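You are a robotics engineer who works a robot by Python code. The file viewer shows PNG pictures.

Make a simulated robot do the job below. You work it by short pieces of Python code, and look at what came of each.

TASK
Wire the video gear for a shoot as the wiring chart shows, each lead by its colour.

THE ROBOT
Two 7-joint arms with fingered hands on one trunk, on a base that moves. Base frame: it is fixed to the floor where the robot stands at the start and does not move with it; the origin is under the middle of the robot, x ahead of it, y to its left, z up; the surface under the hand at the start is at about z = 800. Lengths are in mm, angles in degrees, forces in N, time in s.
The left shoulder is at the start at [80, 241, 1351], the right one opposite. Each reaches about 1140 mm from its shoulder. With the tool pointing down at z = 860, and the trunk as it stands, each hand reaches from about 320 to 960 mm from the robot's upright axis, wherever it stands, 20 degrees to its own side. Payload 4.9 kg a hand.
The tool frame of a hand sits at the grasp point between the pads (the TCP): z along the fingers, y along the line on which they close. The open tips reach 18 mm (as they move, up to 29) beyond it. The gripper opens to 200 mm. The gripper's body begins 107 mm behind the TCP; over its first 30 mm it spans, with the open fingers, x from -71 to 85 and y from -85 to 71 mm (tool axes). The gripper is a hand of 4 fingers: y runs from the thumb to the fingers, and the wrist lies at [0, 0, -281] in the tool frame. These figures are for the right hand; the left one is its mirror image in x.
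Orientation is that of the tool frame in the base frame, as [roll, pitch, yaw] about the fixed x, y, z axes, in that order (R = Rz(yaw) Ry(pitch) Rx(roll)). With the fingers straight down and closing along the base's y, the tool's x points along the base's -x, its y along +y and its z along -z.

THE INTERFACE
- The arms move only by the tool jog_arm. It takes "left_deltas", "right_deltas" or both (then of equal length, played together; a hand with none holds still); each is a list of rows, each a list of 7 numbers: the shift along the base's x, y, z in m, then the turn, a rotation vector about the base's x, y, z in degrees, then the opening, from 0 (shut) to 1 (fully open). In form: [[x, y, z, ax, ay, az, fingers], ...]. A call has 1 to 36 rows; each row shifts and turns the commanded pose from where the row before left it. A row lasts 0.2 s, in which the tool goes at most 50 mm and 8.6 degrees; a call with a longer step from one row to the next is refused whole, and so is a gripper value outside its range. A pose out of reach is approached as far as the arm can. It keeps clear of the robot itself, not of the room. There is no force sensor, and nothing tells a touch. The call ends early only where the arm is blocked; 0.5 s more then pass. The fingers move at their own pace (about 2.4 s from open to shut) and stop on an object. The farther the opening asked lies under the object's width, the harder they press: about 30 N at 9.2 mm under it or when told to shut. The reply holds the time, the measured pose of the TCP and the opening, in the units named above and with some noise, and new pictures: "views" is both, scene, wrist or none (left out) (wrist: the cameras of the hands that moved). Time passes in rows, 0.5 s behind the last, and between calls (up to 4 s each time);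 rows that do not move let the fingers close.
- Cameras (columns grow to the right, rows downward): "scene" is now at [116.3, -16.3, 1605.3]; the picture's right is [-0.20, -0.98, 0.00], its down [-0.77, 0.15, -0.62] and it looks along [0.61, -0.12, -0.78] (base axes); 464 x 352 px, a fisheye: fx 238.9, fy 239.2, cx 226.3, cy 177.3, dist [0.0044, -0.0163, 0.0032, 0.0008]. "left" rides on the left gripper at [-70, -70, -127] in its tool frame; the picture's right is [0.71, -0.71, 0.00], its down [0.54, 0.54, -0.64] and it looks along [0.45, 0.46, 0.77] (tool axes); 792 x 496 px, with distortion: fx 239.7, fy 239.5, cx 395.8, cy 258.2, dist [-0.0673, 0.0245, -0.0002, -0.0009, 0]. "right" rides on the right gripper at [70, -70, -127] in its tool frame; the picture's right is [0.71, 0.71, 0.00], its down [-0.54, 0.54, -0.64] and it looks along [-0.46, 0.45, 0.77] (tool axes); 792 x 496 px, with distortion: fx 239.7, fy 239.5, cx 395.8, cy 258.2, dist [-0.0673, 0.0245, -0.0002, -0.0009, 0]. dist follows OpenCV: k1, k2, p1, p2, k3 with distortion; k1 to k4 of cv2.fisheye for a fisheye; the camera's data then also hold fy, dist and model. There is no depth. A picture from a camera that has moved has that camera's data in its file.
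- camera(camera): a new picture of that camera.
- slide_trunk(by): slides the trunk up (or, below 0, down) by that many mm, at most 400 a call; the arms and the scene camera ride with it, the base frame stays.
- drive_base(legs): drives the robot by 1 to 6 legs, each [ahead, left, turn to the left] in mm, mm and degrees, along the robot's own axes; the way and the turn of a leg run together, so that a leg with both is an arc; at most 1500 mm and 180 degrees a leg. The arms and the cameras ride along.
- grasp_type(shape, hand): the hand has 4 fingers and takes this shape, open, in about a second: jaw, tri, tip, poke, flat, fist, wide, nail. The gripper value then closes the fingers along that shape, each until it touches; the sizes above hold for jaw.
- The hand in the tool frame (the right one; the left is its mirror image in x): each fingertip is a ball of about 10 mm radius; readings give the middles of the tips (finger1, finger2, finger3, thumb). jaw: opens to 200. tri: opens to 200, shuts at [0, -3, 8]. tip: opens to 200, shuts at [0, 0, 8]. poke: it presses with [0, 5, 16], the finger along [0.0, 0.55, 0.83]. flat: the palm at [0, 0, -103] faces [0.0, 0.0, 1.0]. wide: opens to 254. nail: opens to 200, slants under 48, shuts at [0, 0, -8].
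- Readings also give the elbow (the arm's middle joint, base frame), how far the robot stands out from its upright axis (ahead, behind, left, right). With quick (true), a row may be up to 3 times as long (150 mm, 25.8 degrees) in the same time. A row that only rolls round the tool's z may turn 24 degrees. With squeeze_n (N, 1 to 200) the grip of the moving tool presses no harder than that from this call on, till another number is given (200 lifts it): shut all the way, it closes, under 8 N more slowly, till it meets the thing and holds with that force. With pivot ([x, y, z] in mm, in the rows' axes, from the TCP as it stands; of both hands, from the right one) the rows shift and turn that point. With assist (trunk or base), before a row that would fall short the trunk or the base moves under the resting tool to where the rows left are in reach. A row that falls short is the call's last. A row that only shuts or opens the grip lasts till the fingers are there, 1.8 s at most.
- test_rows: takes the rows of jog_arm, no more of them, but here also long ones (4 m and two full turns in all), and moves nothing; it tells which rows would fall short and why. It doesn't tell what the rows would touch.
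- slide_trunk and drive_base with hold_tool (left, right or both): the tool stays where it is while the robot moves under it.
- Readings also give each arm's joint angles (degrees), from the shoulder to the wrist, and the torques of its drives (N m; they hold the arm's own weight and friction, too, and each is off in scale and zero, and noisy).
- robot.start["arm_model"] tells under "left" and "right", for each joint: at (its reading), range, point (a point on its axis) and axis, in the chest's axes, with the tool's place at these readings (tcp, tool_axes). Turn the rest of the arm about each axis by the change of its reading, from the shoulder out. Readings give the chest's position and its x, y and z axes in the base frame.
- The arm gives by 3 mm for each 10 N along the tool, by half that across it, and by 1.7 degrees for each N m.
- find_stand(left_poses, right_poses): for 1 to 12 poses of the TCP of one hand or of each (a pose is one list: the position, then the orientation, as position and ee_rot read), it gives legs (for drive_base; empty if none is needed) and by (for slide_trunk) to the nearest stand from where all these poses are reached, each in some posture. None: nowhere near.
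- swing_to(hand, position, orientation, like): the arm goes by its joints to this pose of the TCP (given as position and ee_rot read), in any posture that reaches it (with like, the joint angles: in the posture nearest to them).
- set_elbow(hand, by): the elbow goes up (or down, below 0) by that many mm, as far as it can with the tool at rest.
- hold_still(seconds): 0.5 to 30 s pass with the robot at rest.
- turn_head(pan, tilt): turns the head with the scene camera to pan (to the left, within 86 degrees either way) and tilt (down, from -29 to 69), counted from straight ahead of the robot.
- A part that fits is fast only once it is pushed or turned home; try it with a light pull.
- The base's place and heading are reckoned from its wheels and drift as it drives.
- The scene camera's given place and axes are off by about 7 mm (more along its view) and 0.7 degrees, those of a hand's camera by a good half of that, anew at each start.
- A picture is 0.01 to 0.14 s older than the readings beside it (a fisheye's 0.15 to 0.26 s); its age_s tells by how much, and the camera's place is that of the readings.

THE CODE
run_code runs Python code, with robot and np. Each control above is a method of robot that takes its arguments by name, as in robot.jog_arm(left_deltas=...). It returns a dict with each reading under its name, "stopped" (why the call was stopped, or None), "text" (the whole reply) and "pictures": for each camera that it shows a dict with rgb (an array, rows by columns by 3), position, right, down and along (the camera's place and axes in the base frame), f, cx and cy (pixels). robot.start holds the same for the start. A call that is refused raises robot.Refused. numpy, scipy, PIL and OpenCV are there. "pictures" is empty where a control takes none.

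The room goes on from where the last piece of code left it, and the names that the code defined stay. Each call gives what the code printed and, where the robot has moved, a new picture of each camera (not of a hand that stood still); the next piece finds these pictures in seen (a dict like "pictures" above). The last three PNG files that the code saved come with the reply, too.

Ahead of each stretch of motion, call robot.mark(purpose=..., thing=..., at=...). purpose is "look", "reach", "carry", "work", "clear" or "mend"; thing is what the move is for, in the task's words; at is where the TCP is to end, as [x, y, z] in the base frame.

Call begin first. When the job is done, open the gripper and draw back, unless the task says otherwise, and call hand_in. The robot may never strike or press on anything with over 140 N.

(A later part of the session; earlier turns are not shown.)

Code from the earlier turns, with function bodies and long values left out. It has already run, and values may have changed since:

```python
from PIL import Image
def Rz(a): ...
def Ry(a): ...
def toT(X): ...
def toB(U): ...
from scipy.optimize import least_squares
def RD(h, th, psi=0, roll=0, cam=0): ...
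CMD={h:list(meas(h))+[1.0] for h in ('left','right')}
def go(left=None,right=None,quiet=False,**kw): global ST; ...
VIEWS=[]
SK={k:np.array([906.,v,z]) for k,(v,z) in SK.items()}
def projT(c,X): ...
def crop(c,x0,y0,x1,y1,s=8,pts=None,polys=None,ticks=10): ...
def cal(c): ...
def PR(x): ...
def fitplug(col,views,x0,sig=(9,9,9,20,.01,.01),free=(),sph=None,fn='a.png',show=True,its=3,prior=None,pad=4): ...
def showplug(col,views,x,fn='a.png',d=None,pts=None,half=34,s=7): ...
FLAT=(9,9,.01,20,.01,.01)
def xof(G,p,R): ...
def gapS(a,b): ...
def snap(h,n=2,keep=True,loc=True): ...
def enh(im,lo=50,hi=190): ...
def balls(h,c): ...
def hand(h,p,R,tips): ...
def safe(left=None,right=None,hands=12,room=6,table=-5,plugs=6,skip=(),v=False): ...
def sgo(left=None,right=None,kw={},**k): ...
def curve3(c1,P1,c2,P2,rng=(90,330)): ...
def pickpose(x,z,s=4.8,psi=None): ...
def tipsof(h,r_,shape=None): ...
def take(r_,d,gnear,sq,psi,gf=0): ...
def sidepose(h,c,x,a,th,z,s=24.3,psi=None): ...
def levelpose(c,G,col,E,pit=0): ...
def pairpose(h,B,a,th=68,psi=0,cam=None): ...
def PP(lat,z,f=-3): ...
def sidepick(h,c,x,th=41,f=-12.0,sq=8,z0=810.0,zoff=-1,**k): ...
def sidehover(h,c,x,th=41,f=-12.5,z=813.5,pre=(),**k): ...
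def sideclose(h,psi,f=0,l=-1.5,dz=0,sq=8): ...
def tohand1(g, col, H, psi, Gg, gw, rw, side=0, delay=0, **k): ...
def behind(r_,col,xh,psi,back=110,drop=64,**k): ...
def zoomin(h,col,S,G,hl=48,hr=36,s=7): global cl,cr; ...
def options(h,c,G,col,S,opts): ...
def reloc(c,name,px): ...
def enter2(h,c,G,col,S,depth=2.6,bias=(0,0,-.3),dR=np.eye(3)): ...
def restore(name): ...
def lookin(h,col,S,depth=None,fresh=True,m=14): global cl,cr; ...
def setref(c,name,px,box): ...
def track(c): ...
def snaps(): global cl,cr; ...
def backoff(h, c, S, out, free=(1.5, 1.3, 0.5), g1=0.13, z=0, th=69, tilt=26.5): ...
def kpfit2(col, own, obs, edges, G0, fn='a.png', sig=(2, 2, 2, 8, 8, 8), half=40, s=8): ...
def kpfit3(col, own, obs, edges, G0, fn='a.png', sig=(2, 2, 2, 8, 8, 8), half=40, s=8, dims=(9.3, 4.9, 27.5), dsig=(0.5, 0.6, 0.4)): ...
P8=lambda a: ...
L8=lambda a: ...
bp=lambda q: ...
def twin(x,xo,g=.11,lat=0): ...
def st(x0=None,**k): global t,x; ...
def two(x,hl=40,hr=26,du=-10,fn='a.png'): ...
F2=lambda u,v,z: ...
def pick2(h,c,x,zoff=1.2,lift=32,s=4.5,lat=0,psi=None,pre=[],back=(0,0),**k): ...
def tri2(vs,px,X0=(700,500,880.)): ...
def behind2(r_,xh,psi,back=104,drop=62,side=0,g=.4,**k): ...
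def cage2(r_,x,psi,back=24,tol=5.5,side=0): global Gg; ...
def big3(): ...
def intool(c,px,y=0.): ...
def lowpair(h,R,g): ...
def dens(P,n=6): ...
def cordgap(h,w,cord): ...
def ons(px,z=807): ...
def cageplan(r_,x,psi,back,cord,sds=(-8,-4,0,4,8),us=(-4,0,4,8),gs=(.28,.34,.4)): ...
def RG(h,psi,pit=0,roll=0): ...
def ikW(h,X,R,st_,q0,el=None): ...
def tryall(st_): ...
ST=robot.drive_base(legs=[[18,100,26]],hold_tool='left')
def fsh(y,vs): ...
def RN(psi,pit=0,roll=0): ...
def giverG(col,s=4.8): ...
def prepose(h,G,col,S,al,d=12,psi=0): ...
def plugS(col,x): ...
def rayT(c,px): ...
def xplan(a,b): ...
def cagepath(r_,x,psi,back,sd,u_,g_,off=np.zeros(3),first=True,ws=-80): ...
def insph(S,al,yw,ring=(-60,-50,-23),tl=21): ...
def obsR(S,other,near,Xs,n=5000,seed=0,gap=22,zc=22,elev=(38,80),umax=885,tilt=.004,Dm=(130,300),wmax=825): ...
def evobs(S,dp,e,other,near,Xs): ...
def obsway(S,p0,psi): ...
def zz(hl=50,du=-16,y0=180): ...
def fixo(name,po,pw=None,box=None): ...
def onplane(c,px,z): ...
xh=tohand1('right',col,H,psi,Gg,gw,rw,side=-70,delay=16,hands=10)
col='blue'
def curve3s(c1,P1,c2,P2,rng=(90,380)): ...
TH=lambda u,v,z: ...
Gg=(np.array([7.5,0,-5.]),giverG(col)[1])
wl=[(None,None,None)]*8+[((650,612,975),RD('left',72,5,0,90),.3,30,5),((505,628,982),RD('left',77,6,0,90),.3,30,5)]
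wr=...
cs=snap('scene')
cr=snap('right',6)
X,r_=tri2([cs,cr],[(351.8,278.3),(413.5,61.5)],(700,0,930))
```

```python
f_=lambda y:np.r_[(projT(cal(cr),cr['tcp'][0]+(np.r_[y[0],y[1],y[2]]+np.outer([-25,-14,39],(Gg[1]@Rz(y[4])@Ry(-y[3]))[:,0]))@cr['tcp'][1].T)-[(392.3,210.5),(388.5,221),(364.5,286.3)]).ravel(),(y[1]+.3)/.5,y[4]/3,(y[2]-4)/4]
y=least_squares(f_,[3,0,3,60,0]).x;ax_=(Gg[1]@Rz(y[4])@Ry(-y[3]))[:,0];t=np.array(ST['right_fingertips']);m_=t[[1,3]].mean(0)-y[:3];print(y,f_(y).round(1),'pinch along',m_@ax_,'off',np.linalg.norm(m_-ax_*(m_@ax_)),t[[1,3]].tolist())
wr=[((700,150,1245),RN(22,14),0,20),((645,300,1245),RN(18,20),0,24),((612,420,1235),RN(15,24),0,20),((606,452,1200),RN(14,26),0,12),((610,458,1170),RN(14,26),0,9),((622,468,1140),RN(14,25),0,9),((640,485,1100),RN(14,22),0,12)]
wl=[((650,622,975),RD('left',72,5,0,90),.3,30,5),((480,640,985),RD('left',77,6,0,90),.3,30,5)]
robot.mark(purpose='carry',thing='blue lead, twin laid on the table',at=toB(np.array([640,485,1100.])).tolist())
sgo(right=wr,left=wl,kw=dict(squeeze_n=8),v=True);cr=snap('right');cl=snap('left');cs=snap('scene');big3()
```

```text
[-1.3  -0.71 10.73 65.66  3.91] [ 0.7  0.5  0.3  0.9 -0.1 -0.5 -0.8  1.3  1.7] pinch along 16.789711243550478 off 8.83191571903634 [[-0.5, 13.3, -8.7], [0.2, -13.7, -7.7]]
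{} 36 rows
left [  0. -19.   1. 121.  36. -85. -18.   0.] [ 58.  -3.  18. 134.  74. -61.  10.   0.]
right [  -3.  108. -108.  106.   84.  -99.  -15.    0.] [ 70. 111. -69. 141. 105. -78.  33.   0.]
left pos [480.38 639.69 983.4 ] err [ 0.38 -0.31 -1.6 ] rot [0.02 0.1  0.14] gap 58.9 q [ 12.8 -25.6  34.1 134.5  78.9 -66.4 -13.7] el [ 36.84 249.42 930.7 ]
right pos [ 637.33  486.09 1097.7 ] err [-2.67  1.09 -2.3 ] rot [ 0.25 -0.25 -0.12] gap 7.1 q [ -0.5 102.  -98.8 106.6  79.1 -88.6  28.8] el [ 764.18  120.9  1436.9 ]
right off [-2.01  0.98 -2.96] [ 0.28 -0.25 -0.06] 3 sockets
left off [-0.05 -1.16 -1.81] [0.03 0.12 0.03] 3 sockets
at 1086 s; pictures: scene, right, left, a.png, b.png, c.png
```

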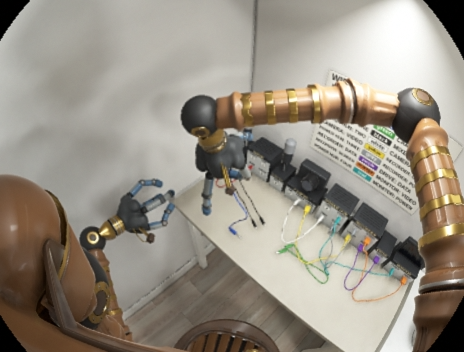

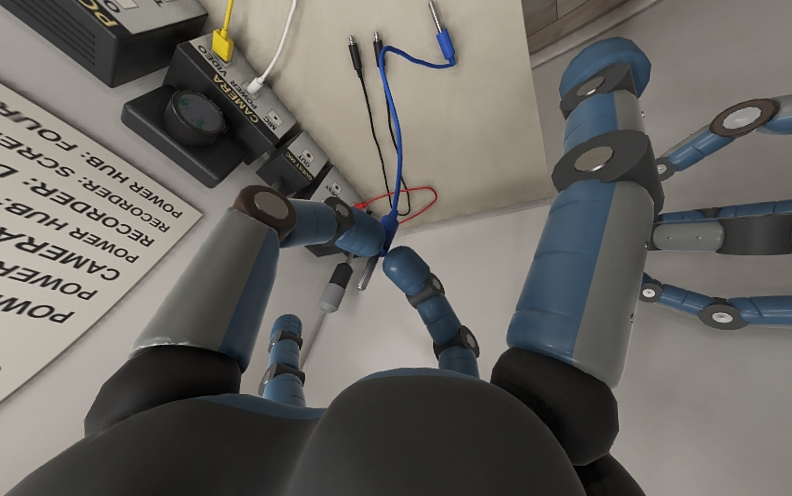

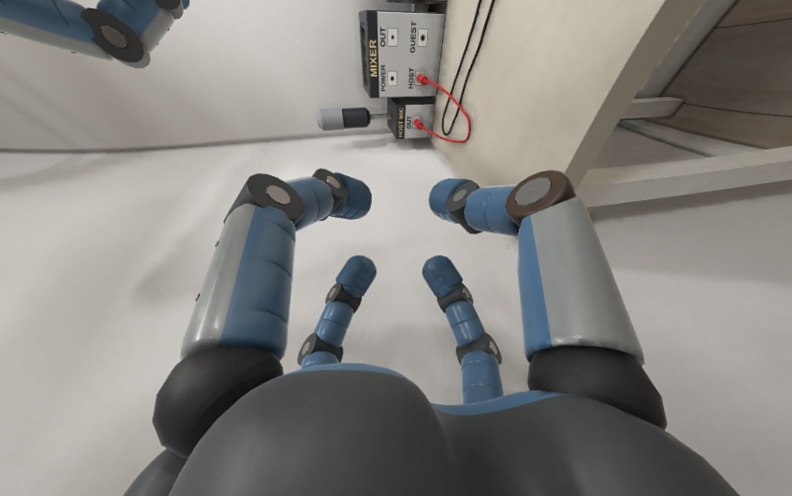

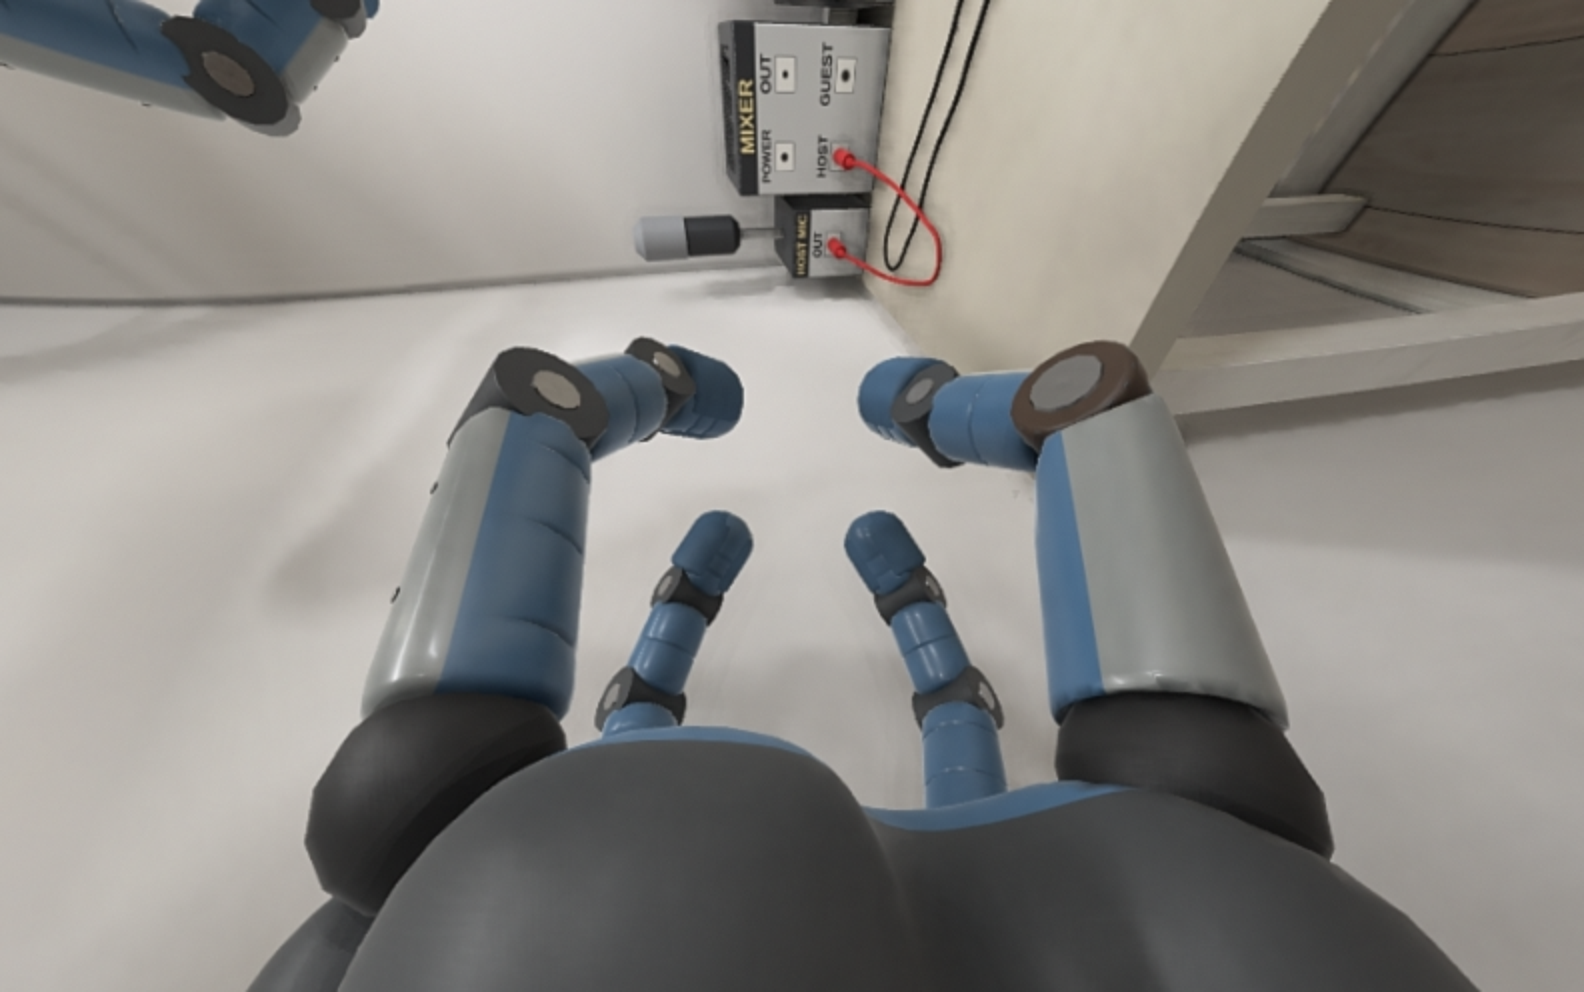

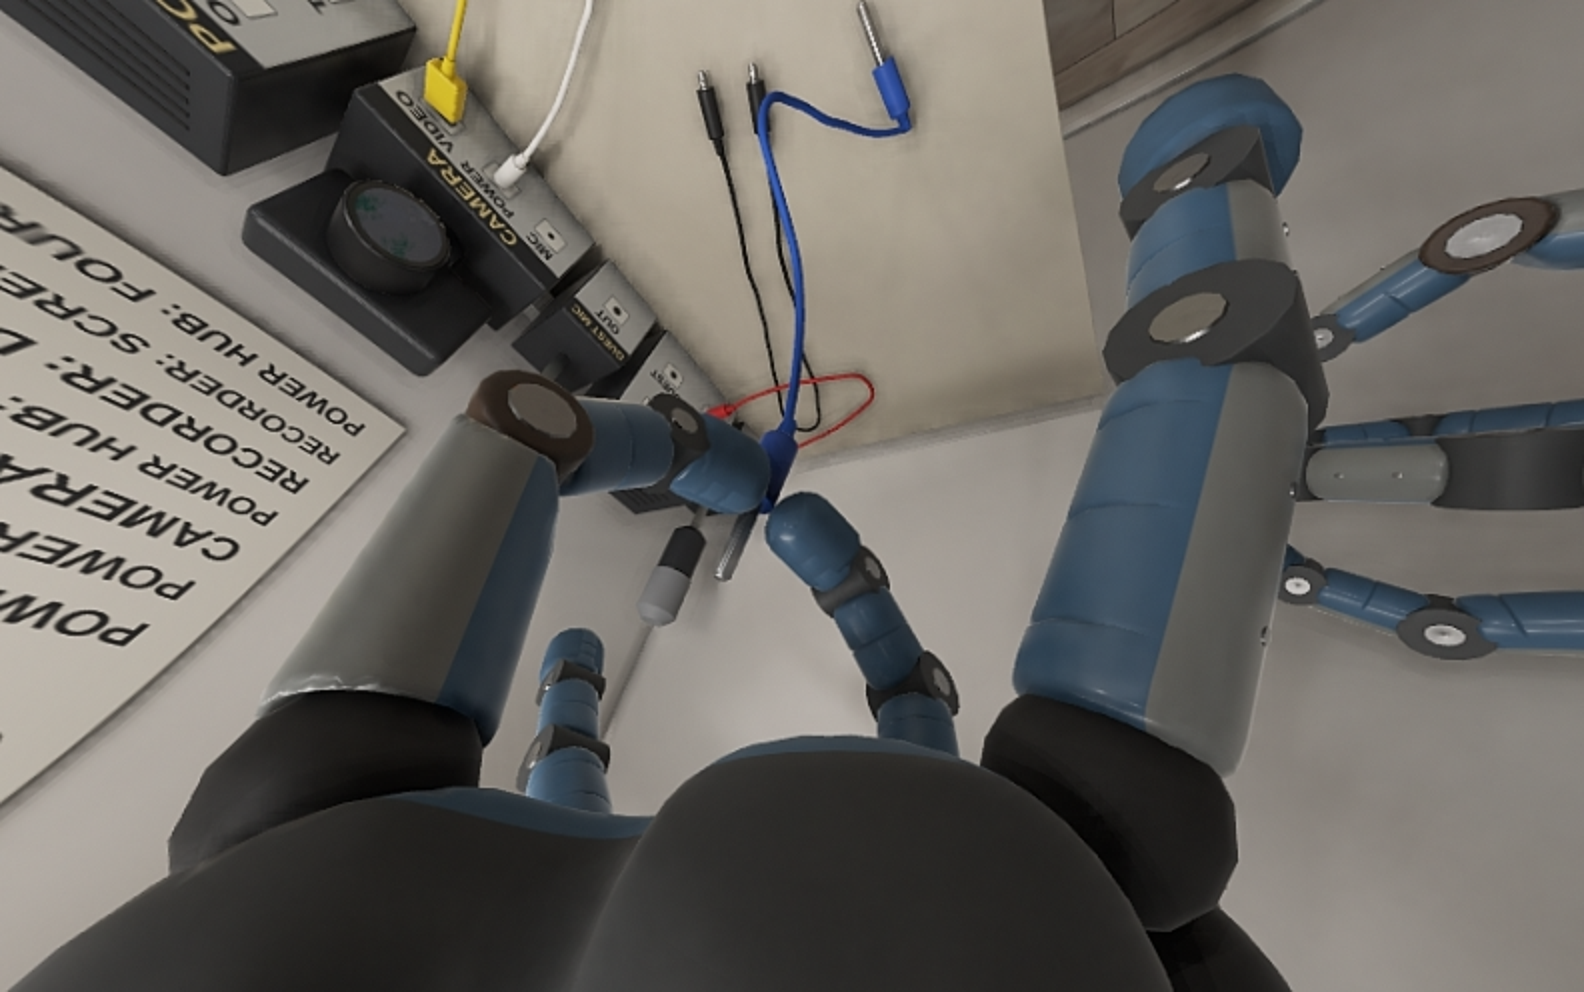

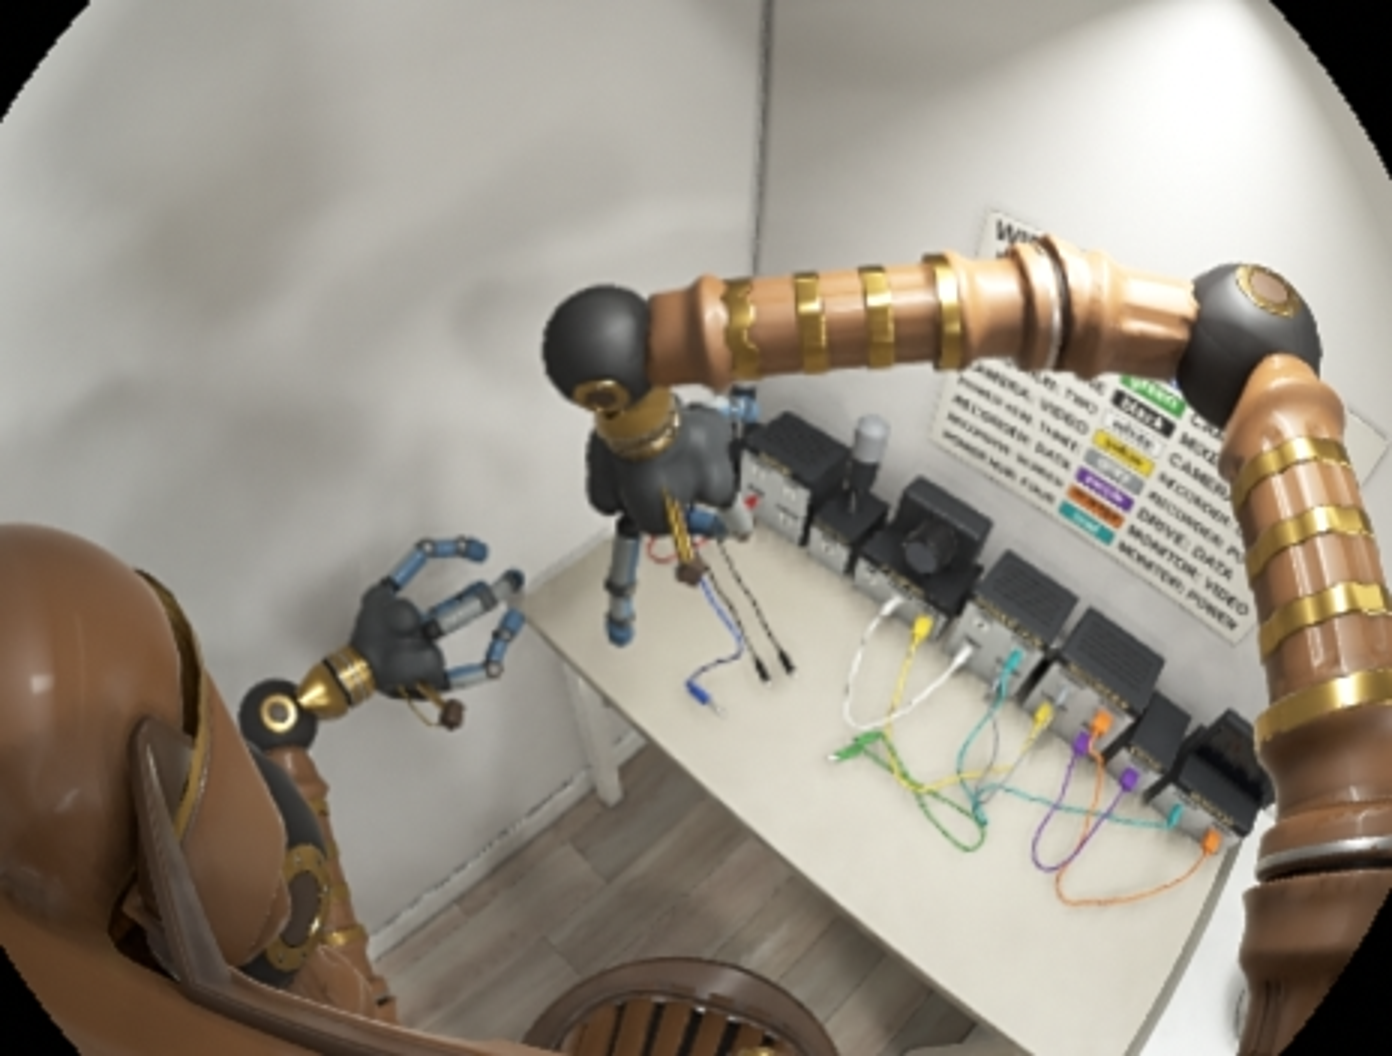

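```python
o_=np.array([2.3,-1,2.])
wr=[((648,525,1030),RN(10,14),0,18),((648,555,950),RN(2,6),0,16),((645,570,888),RN(-7,0),0,13),(o_+(658,572,848),RN(-11),0,10),(o_+(682,568,820),RN(-12),0,8),(o_+(696,565,806),RN(-12),0,6)]
robot.mark(purpose='mend',thing='blue plug, laid down to grip it anew',at=toB(np.array([696,565,806.])).tolist())
sgo(right=wr,kw=dict(squeeze_n=8),v=True,table=-6);cr=snap('right');print(ST['right_fingertips'])
Image.fromarray(cr['rgb']).resize((1584,992),Image.BICUBIC).save('b.png');cl=snap('left');Image.fromarray(enh(crop(cal(cl),400,0,640,200,5),60,230)).save('a.png')
```

```text
{'r:table': (-4.5, 29, 36)} 30 rows
right [ -25.   95. -147.   61.   81.  -86.   11.    0.] [  -1.  105. -101.  103.  134.  -46.   27.    0.]
right pos [693.98 564.16 808.  ] err [-4.32  0.16  0.  ] rot [-0.06 -0.29 -0.  ] gap 6.5 q [  -9.2   75.2 -103.    62.5   82.   -71.8   21.9] el [ 715.7   169.38 1226.5 ]
right off [-3.47  0.2  -0.4 ] [-0.08 -0.3   0.03] 1 sockets
[[128.7, 0.3, -0.5], [0.0, 12.4, -7.8], [-127.7, 0.3, 0.9], [0.2, -13.7, -7.7]]
no sockets
left off [-1.25 -0.83 -1.99] [0.08 0.14 0.07] 0 sockets
at 1092 s; pictures: scene, right, b.png, a.png
```

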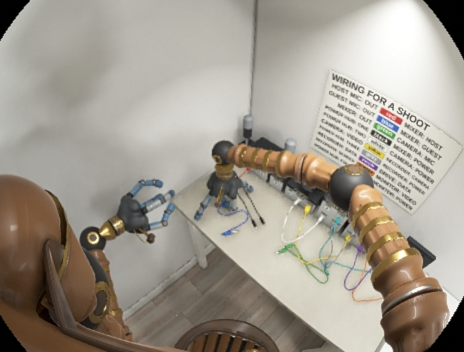

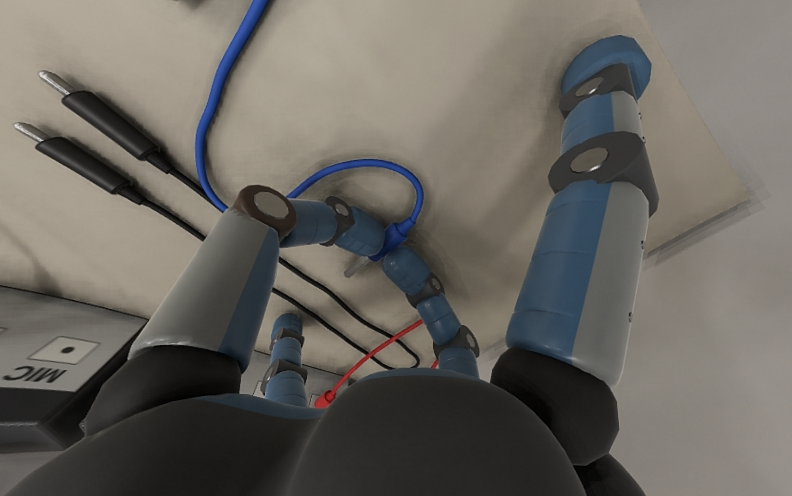

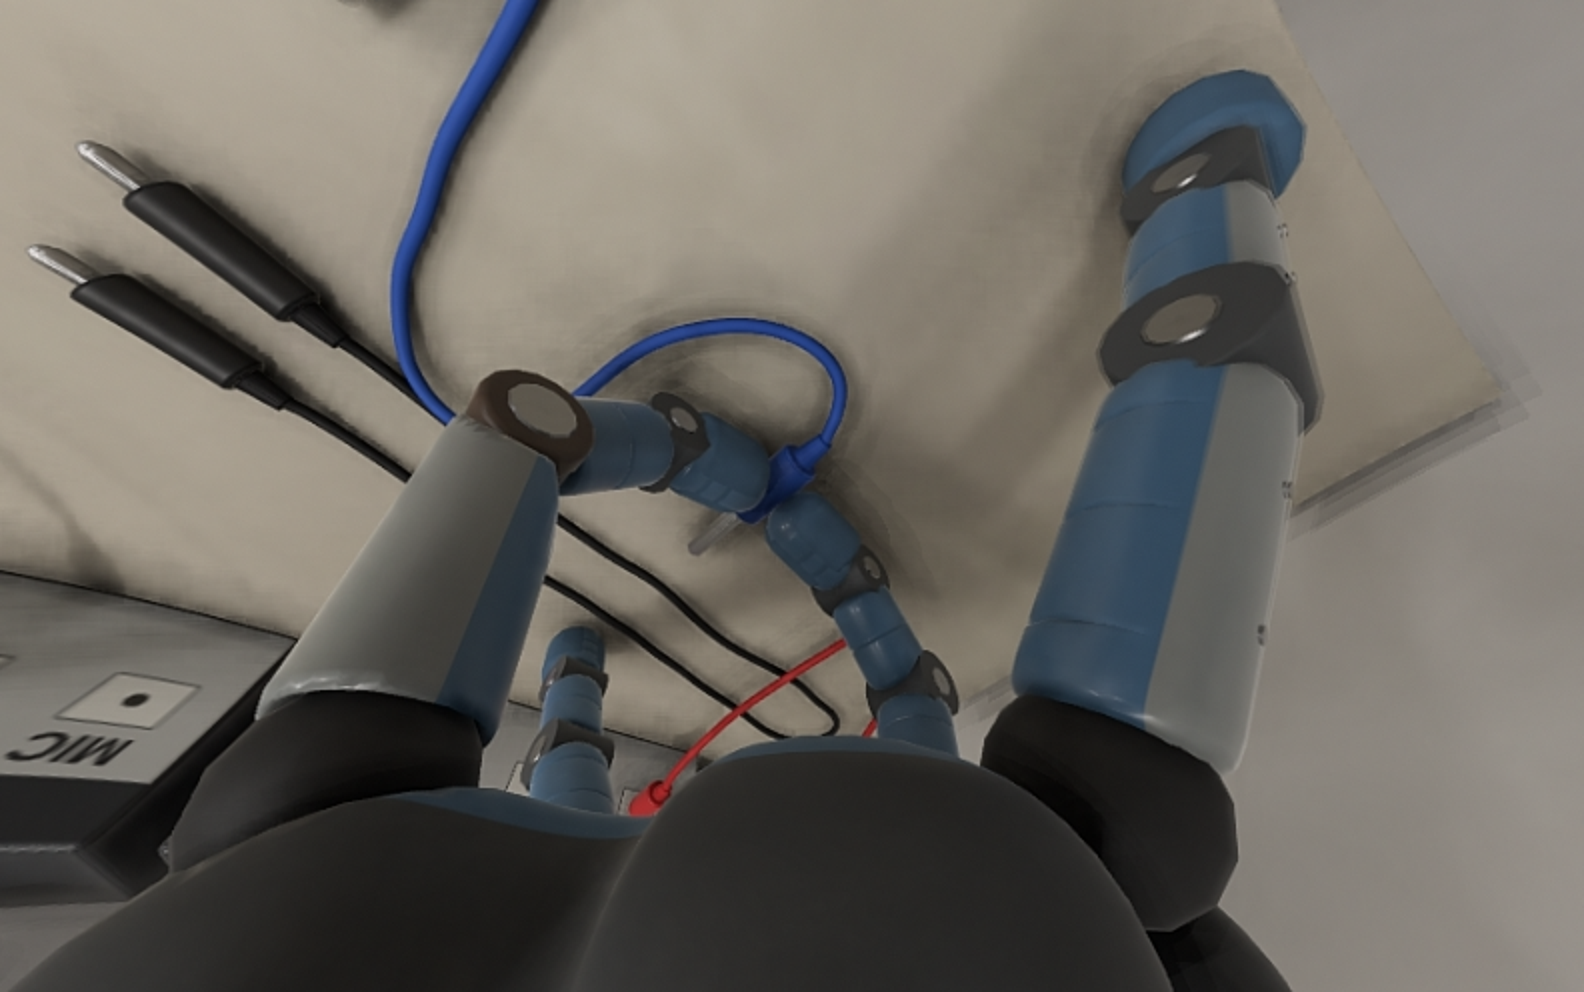

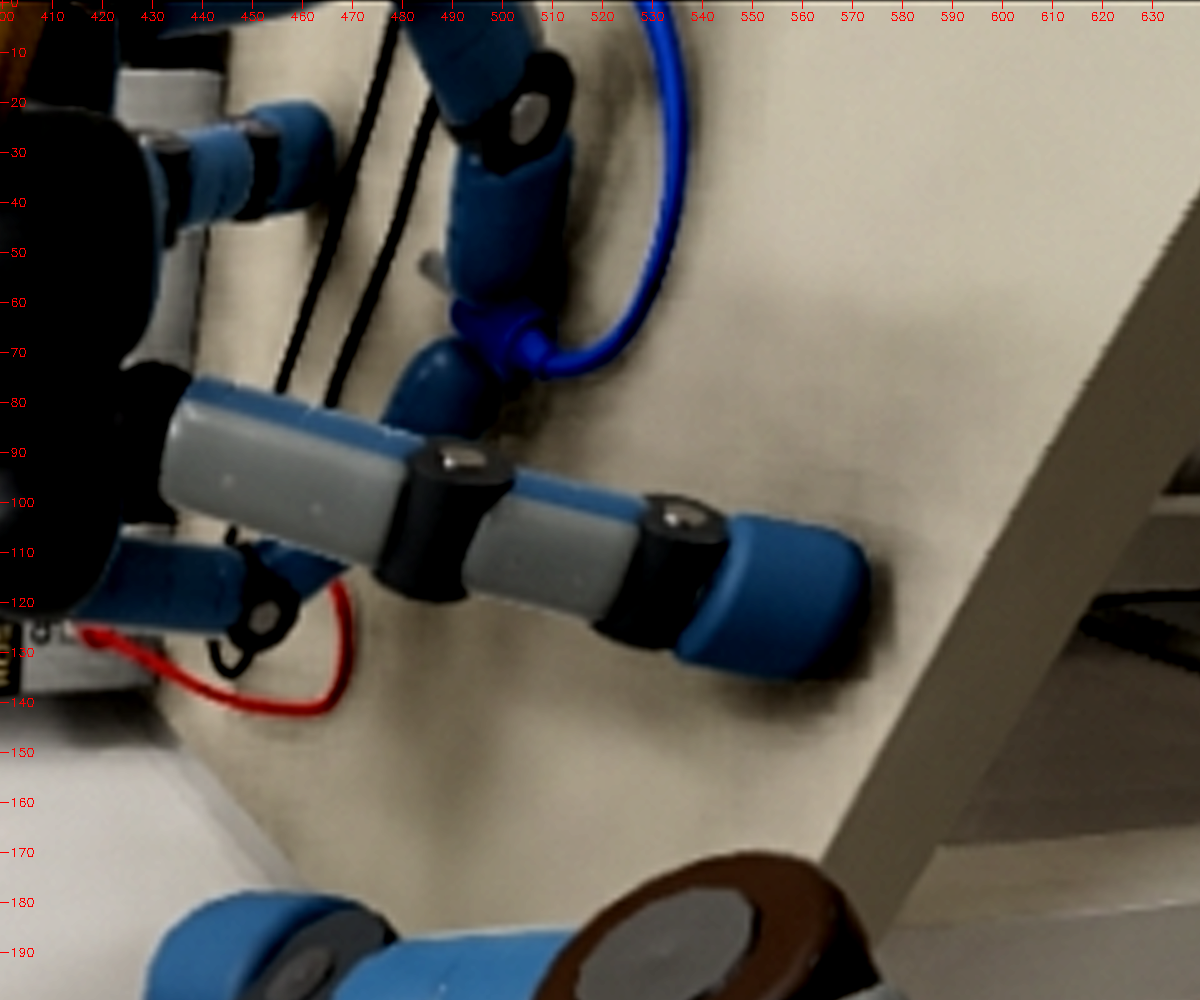

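```python
p=CMD['right'][0];go(right=[(p+[0,0,-3],None,0,3),(None,None,.12),(p+[0,0,2],None,.12,5)],squeeze_n=200,quiet=True);cr=snap('right',3)
xo=fitplug(col,[cr],[688,566,808.2,-12,0,0],sig=FLAT,fn='a.png');print(xo,(balls('right',cr)[[1,3]]-xo[:3])@PR(xo))
Image.fromarray(cr['rgb']).resize((1584,992),Image.BICUBIC).save('b.png')
```

```text
right off [-2.24 -0.34 -1.31] [-0.11 -0.4  -0.01] 1 sockets
[695.58 563.22 808.2   32.91  -0.    -0.  ] [[ 17.06  15.66   8.69]
 [-14.71 -15.51   7.8 ]]
at 1094 s; pictures: scene, right, a.png, b.png
```

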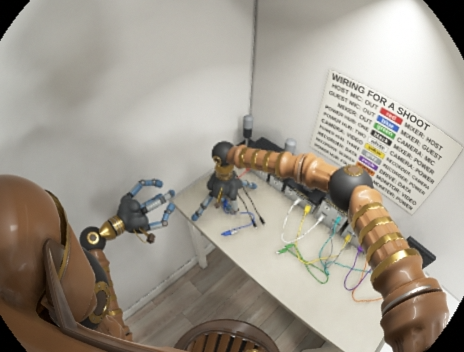

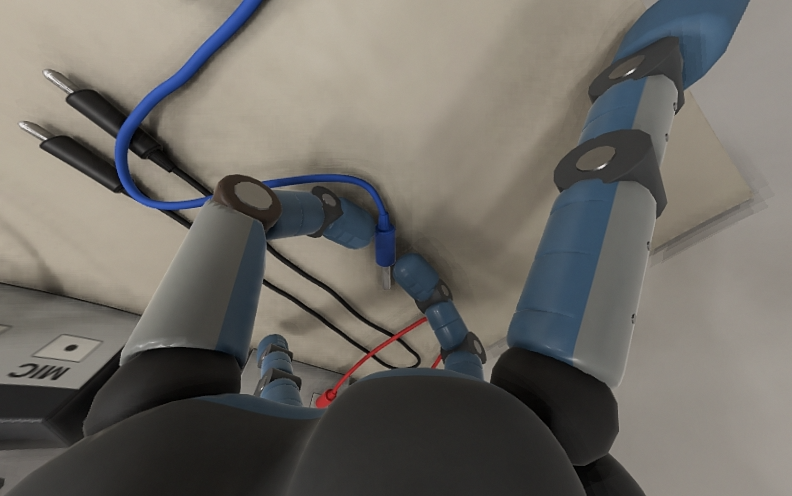

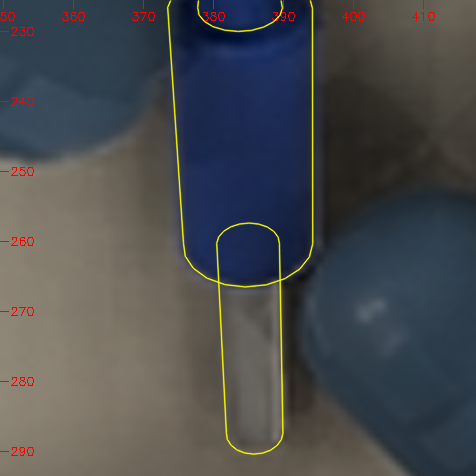

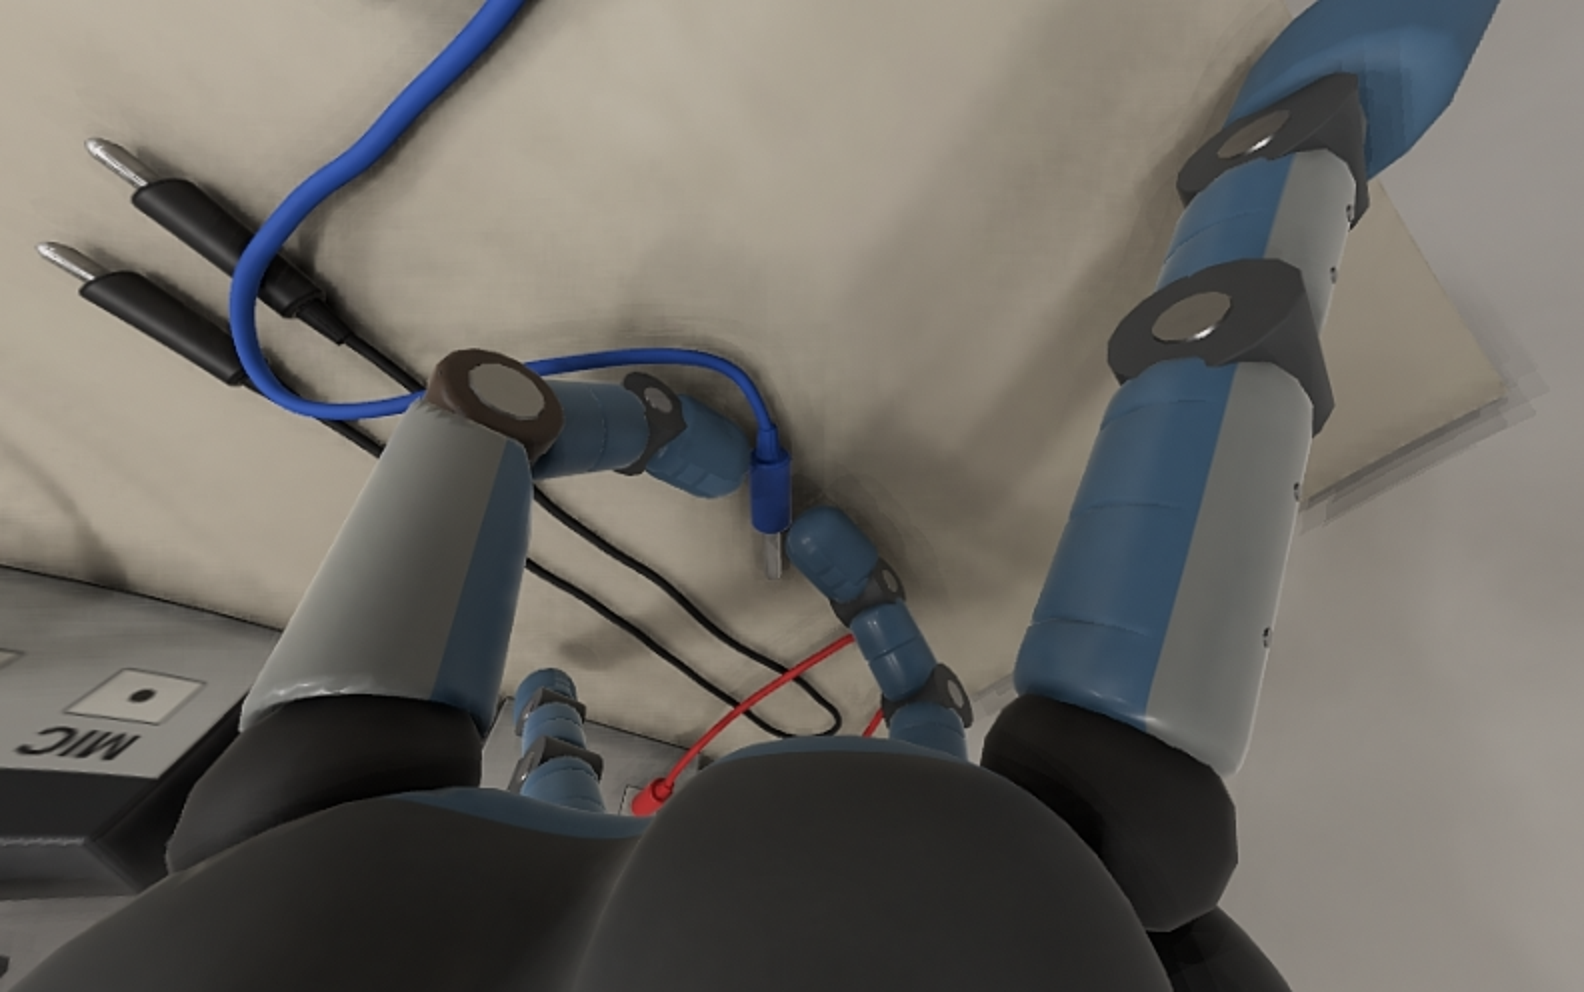

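```python
p=CMD['right'][0]
sgo(right=[(p+[0,0,16],RN(-4),.12,8),(p+[3,3,38],RN(20),.12,8,8),(p+[3,3,48],RN(36),.12,8,8)],kw=dict(quiet=True));cr=snap('right',3);cs=snap('scene')
Image.fromarray(cr['rgb']).resize((1584,992),Image.BICUBIC).save('b.png');Image.fromarray(enh(crop(cs,190,150,280,250,10),60,240)).save('c.png')
```

```text
{'r:table': (14.4, 0, 18)} 7 rows
right off [-1.62 -0.62 -0.89] [ 0.16 -0.09  0.28] 2 sockets
at 1096 s; pictures: scene, right, b.png, c.png
```

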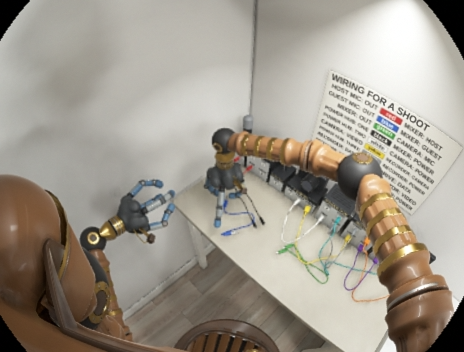

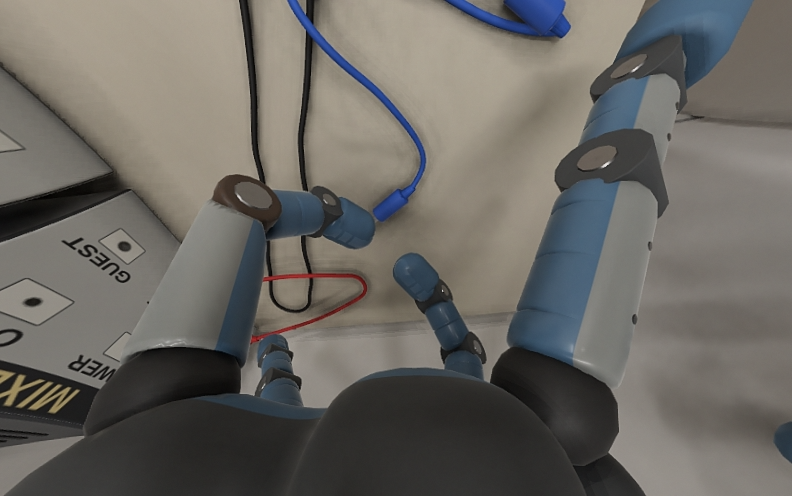

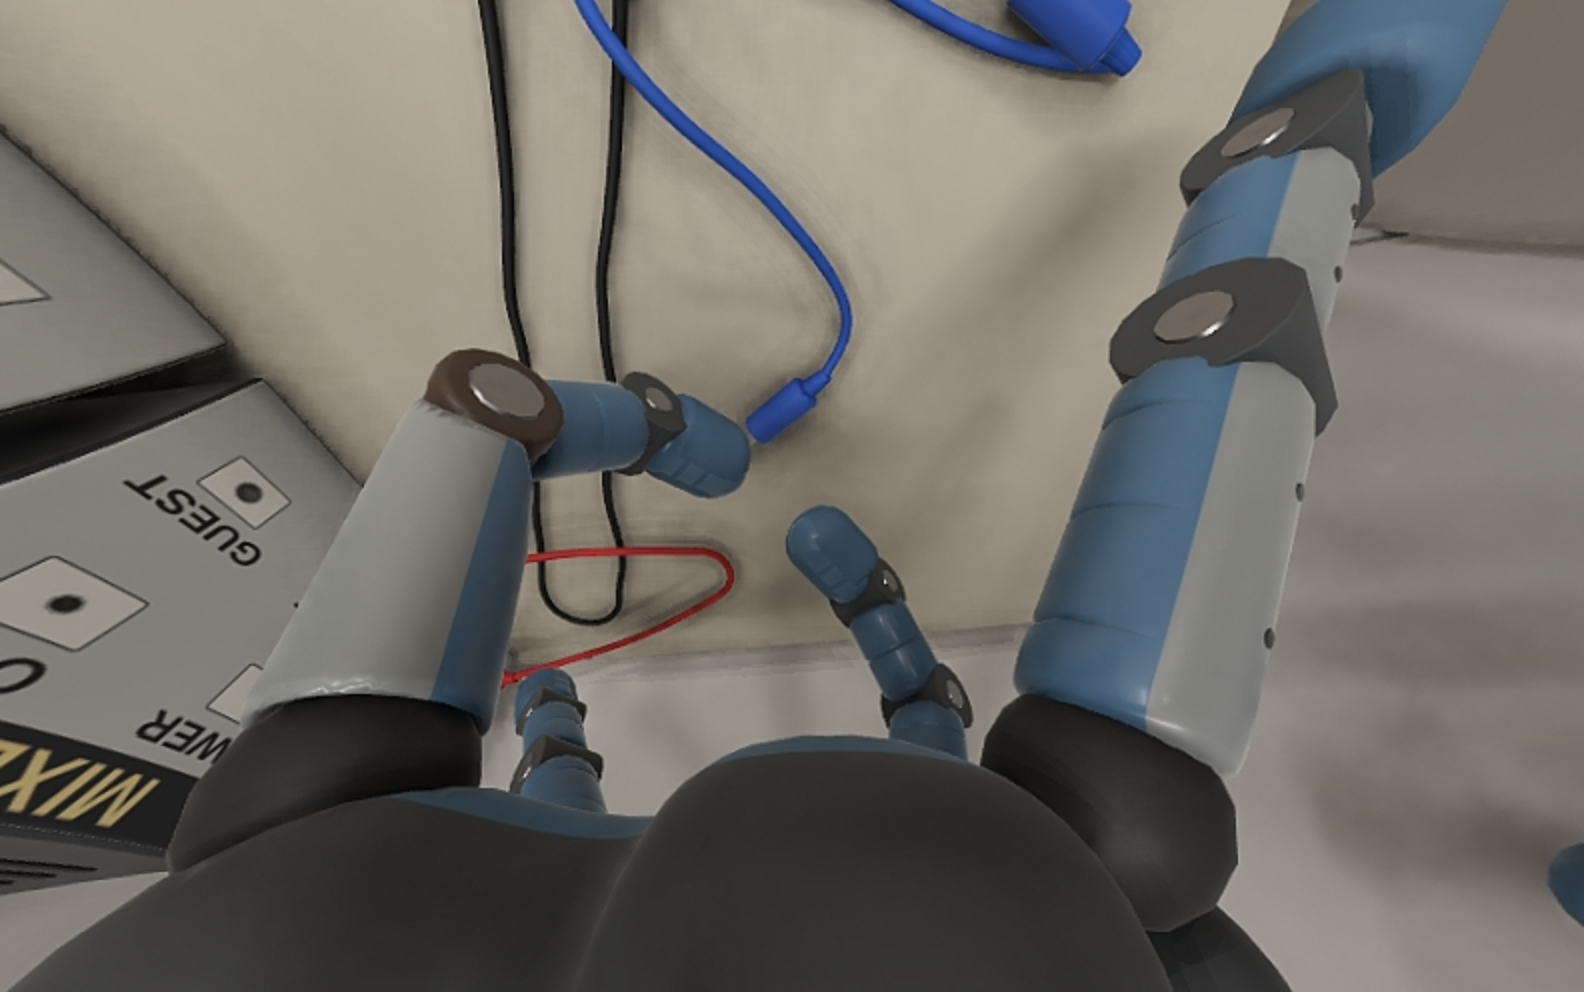

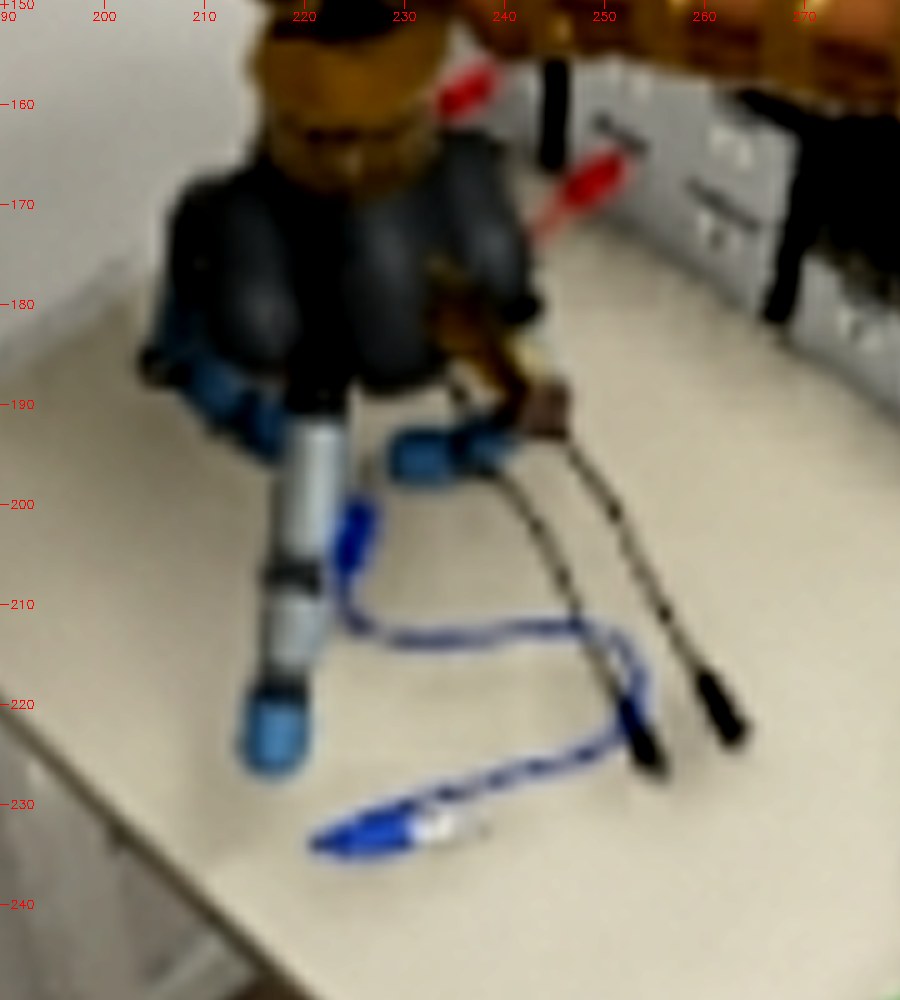

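```python
xo=fitplug(col,[cr],[*onplane(cr,(391,205),808.2),808.2,28,0,0],sig=FLAT,fn='a.png');print(xo)
print('black in',[onplane(cr,px,803.3).round().tolist() for px in ((245,20),(255,140),(268,250),(272,295),(290,311))])
print('black out',[onplane(cr,px,803.3).round().tolist() for px in ((310,20),(301,140),(305,250),(311,290))])
Y=curve3(cr,[(266,278),(290,276),(320,275),(350,275),(364,281),(366,292),(350,303),(320,317),(290,329),(265,337)],VIEWS[[i for i,v_ in enumerate(VIEWS) if v_['h']=='left'][-2]],[(428,81),(440,88),(452,98),(463,111),(469,125),(470,137),(464,142),(452,141),(440,136),(428,129)],rng=(120,400));print(Y.round())
RED=dens(np.r_[[SK['mHOST']-[39,0,0]],Y[:,:3],[SK['hmic']-[39,0,0]]]);RED=np.c_[RED,np.full(len(RED),2.)]
for ps in (20,24,28,32,36):
    pk,Rk=pickpose(xo,801.7,6.3,ps);A_=hand('right',pk,Rk,tipsof('right',22));print(ps,A_[36,:3].round(),gapS(A_,RED))
```

```text
[696.4  562.67 808.2   32.95  -0.     0.  ]
black in [[757.0, 441.0], [784.0, 499.0], [823.0, 595.0], [851.0, 658.0], [843.0, 689.0]]
black out [[722.0, 446.0], [751.0, 505.0], [786.0, 600.0], [802.0, 656.0]]
[[828. 615. 821.   0.]
 [805. 619. 818.   0.]
 [798. 656. 780.   0.]
 [747. 627. 816.   1.]
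 [724. 606. 848.   0.]
 [742. 670. 802.   0.]
 [763. 680. 807.   0.]
 [799. 685. 819.   0.]
 [829. 681. 835.   0.]
 [866. 693. 836.   4.]]
20 [839. 616. 813.] (np.float64(-10.6), 38, 5)
24 [835. 626. 813.] (np.float64(-2.9), 38, 6)
28 [831. 635. 813.] (np.float64(4.6), 39, 7)
32 [826. 644. 813.] (np.float64(12.1), 39, 9)
36 [820. 652. 813.] (np.float64(15.7), 36, 15)
at 1096 s; pictures: a.png
```

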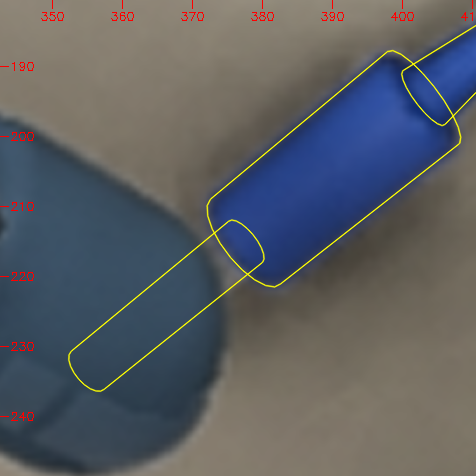

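```python
gp=pick2('right',cr,xo,zoff=.5,s=6.3,psi=34,lift=45)
cr=snap('right');Gg=(np.array([7.,0,-5.]),giverG(col)[1]);showplug(col,[cr],xof(Gg,*cr['tcp']),fn='b.png',half=45,s=8)
```

```text
{'r:table': (-2.4, 5, 18)} 6 rows
gap 11.2 [[122.7, -0.5, 3.5], [0.1, 14.4, -8.2], [-120.9, -0.3, 3.5], [0.2, -13.6, -9.1]]
right off [-2.76  1.05 -0.15] [ 0.17 -0.24 -0.13] 2 sockets
at 1100 s; pictures: scene, right, b.png
```

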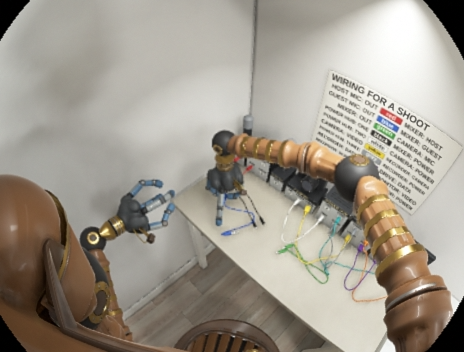

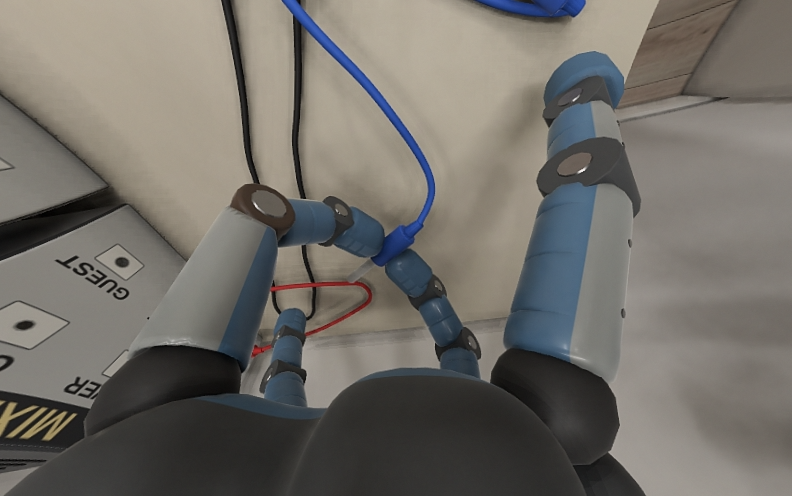

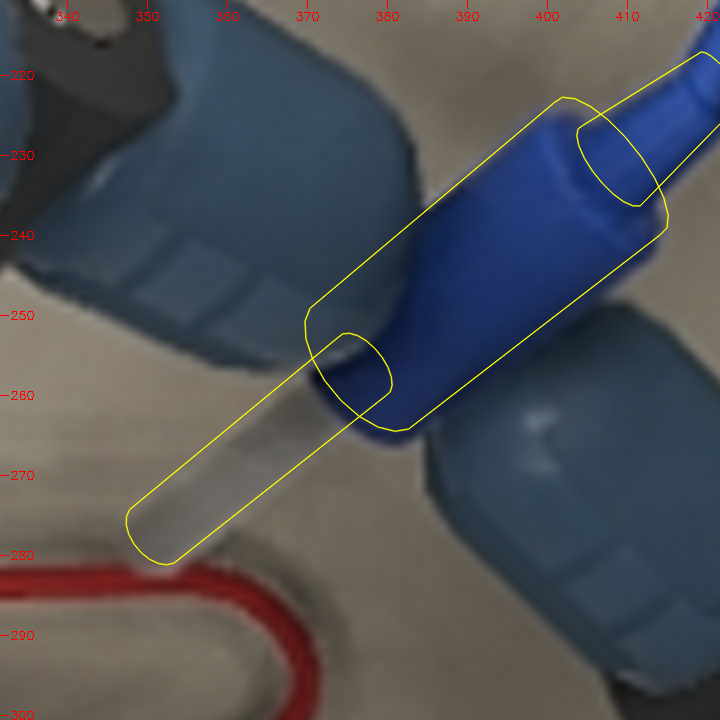

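```python
H=np.array([768,540,1003.]);psi=8;Gg=(np.array([6.,0,-5.]),giverG(col)[1])
gw=[((708,562,905),RN(28),0,16,6),((730,550,975),RN(16,-3),0,18,6)]
rw=[]
xh=tohand1('right',col,H,psi,Gg,gw,rw,side=35,delay=8,hands=10);print(xh,ST['left_joint angles'],toT(ST['left_elbow']),ST['right_joint angles'])
showplug(col,[cr,cl],xh,'a.png',half=40,s=8)
Image.fromarray(enh(crop(cal(cr),260,0,560,300,4),10,200)).save('b.png')
Image.fromarray(enh(crop(cal(cl),280,0,790,300,3),10,230)).save('c.png')
```

```text
{'r:mixer': (17.5, 12, 36), 'b:hands': (9.2, 15, 5, 0)} 16 rows
{'r:mixer': (17.5, 12, 36), 'b:hands': (9.2, 17, 5, 0)} 18 rows
{'r:mixer': (17.5, 12, 36), 'b:hands': (9.2, 19, 5, 0)} 20 rows
{'r:mixer': (17.5, 12, 36), 'b:hands': (9.2, 21, 5, 0)} 22 rows
{'r:mixer': (17.5, 12, 36), 'b:hands': (9.2, 23, 5, 0)} 24 rows
{'r:mixer': (17.5, 12, 36), 'b:hands': (9.2, 25, 5, 0)} 26 rows
Traceback (most recent call last):
  File "code602", line 4, in <module>
    xh=tohand1('right',col,H,psi,Gg,gw,rw,side=35,delay=8,hands=10);print(xh,ST['left_joint angles'],toT(ST['left_elbow']),ST['right_joint angles'])
  File "code294", line 8, in tohand1
    try: safe(**w,**k);break
         ~~~~^^^^^^^^^
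  File "code151", line 33, in safe
    if bad: raise RuntimeError(str(bad))
            ^^^^^^^^^^^^^^^^^^^^^^^^^^^^
RuntimeError: {('b', 'hands'): (9.2, 25, 5, 0)}
at 1100 s; pictures: scene
```

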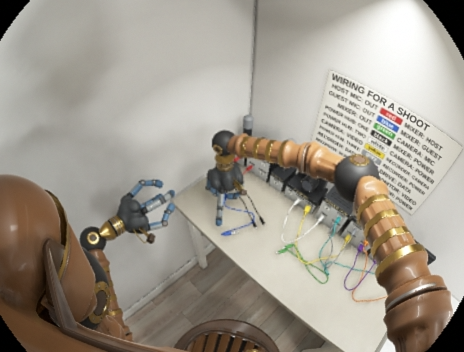

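```python
xh=tohand1('right',col,H,psi,Gg,gw,rw,side=35,delay=8,hands=7);print(xh,ST['left_joint angles'],toT(ST['left_elbow']),ST['right_joint angles'])
showplug(col,[cr,cl],xh,'a.png',half=40,s=8)
Image.fromarray(enh(crop(cal(cr),260,0,560,300,4),10,200)).save('b.png')
Image.fromarray(enh(crop(cal(cl),280,0,790,300,3),10,230)).save('c.png')
```

```text
{'r:mixer': (17.5, 12, 36), 'b:hands': (9.2, 15, 5, 0)} 16 rows
left off [ 1.28 -1.28 -1.08] [ 0.03 -0.37 -0.21] 4 sockets
right off [-1.72  0.16 -4.14] [ 0.08 -0.5  -0.02] 2 sockets
10.2
[766.22 540.15 998.82   7.98 -14.5    0.01] [8.2, -23.4, 8.0, 132.0, 50.0, -45.0, -0.2] [ 59.64 259.22 925.1 ] [-3.1, 84.4, -91.9, 56.2, 100.3, -88.5, -13.9]
at 1104 s; pictures: scene, right, left, a.png, b.png, c.png
```

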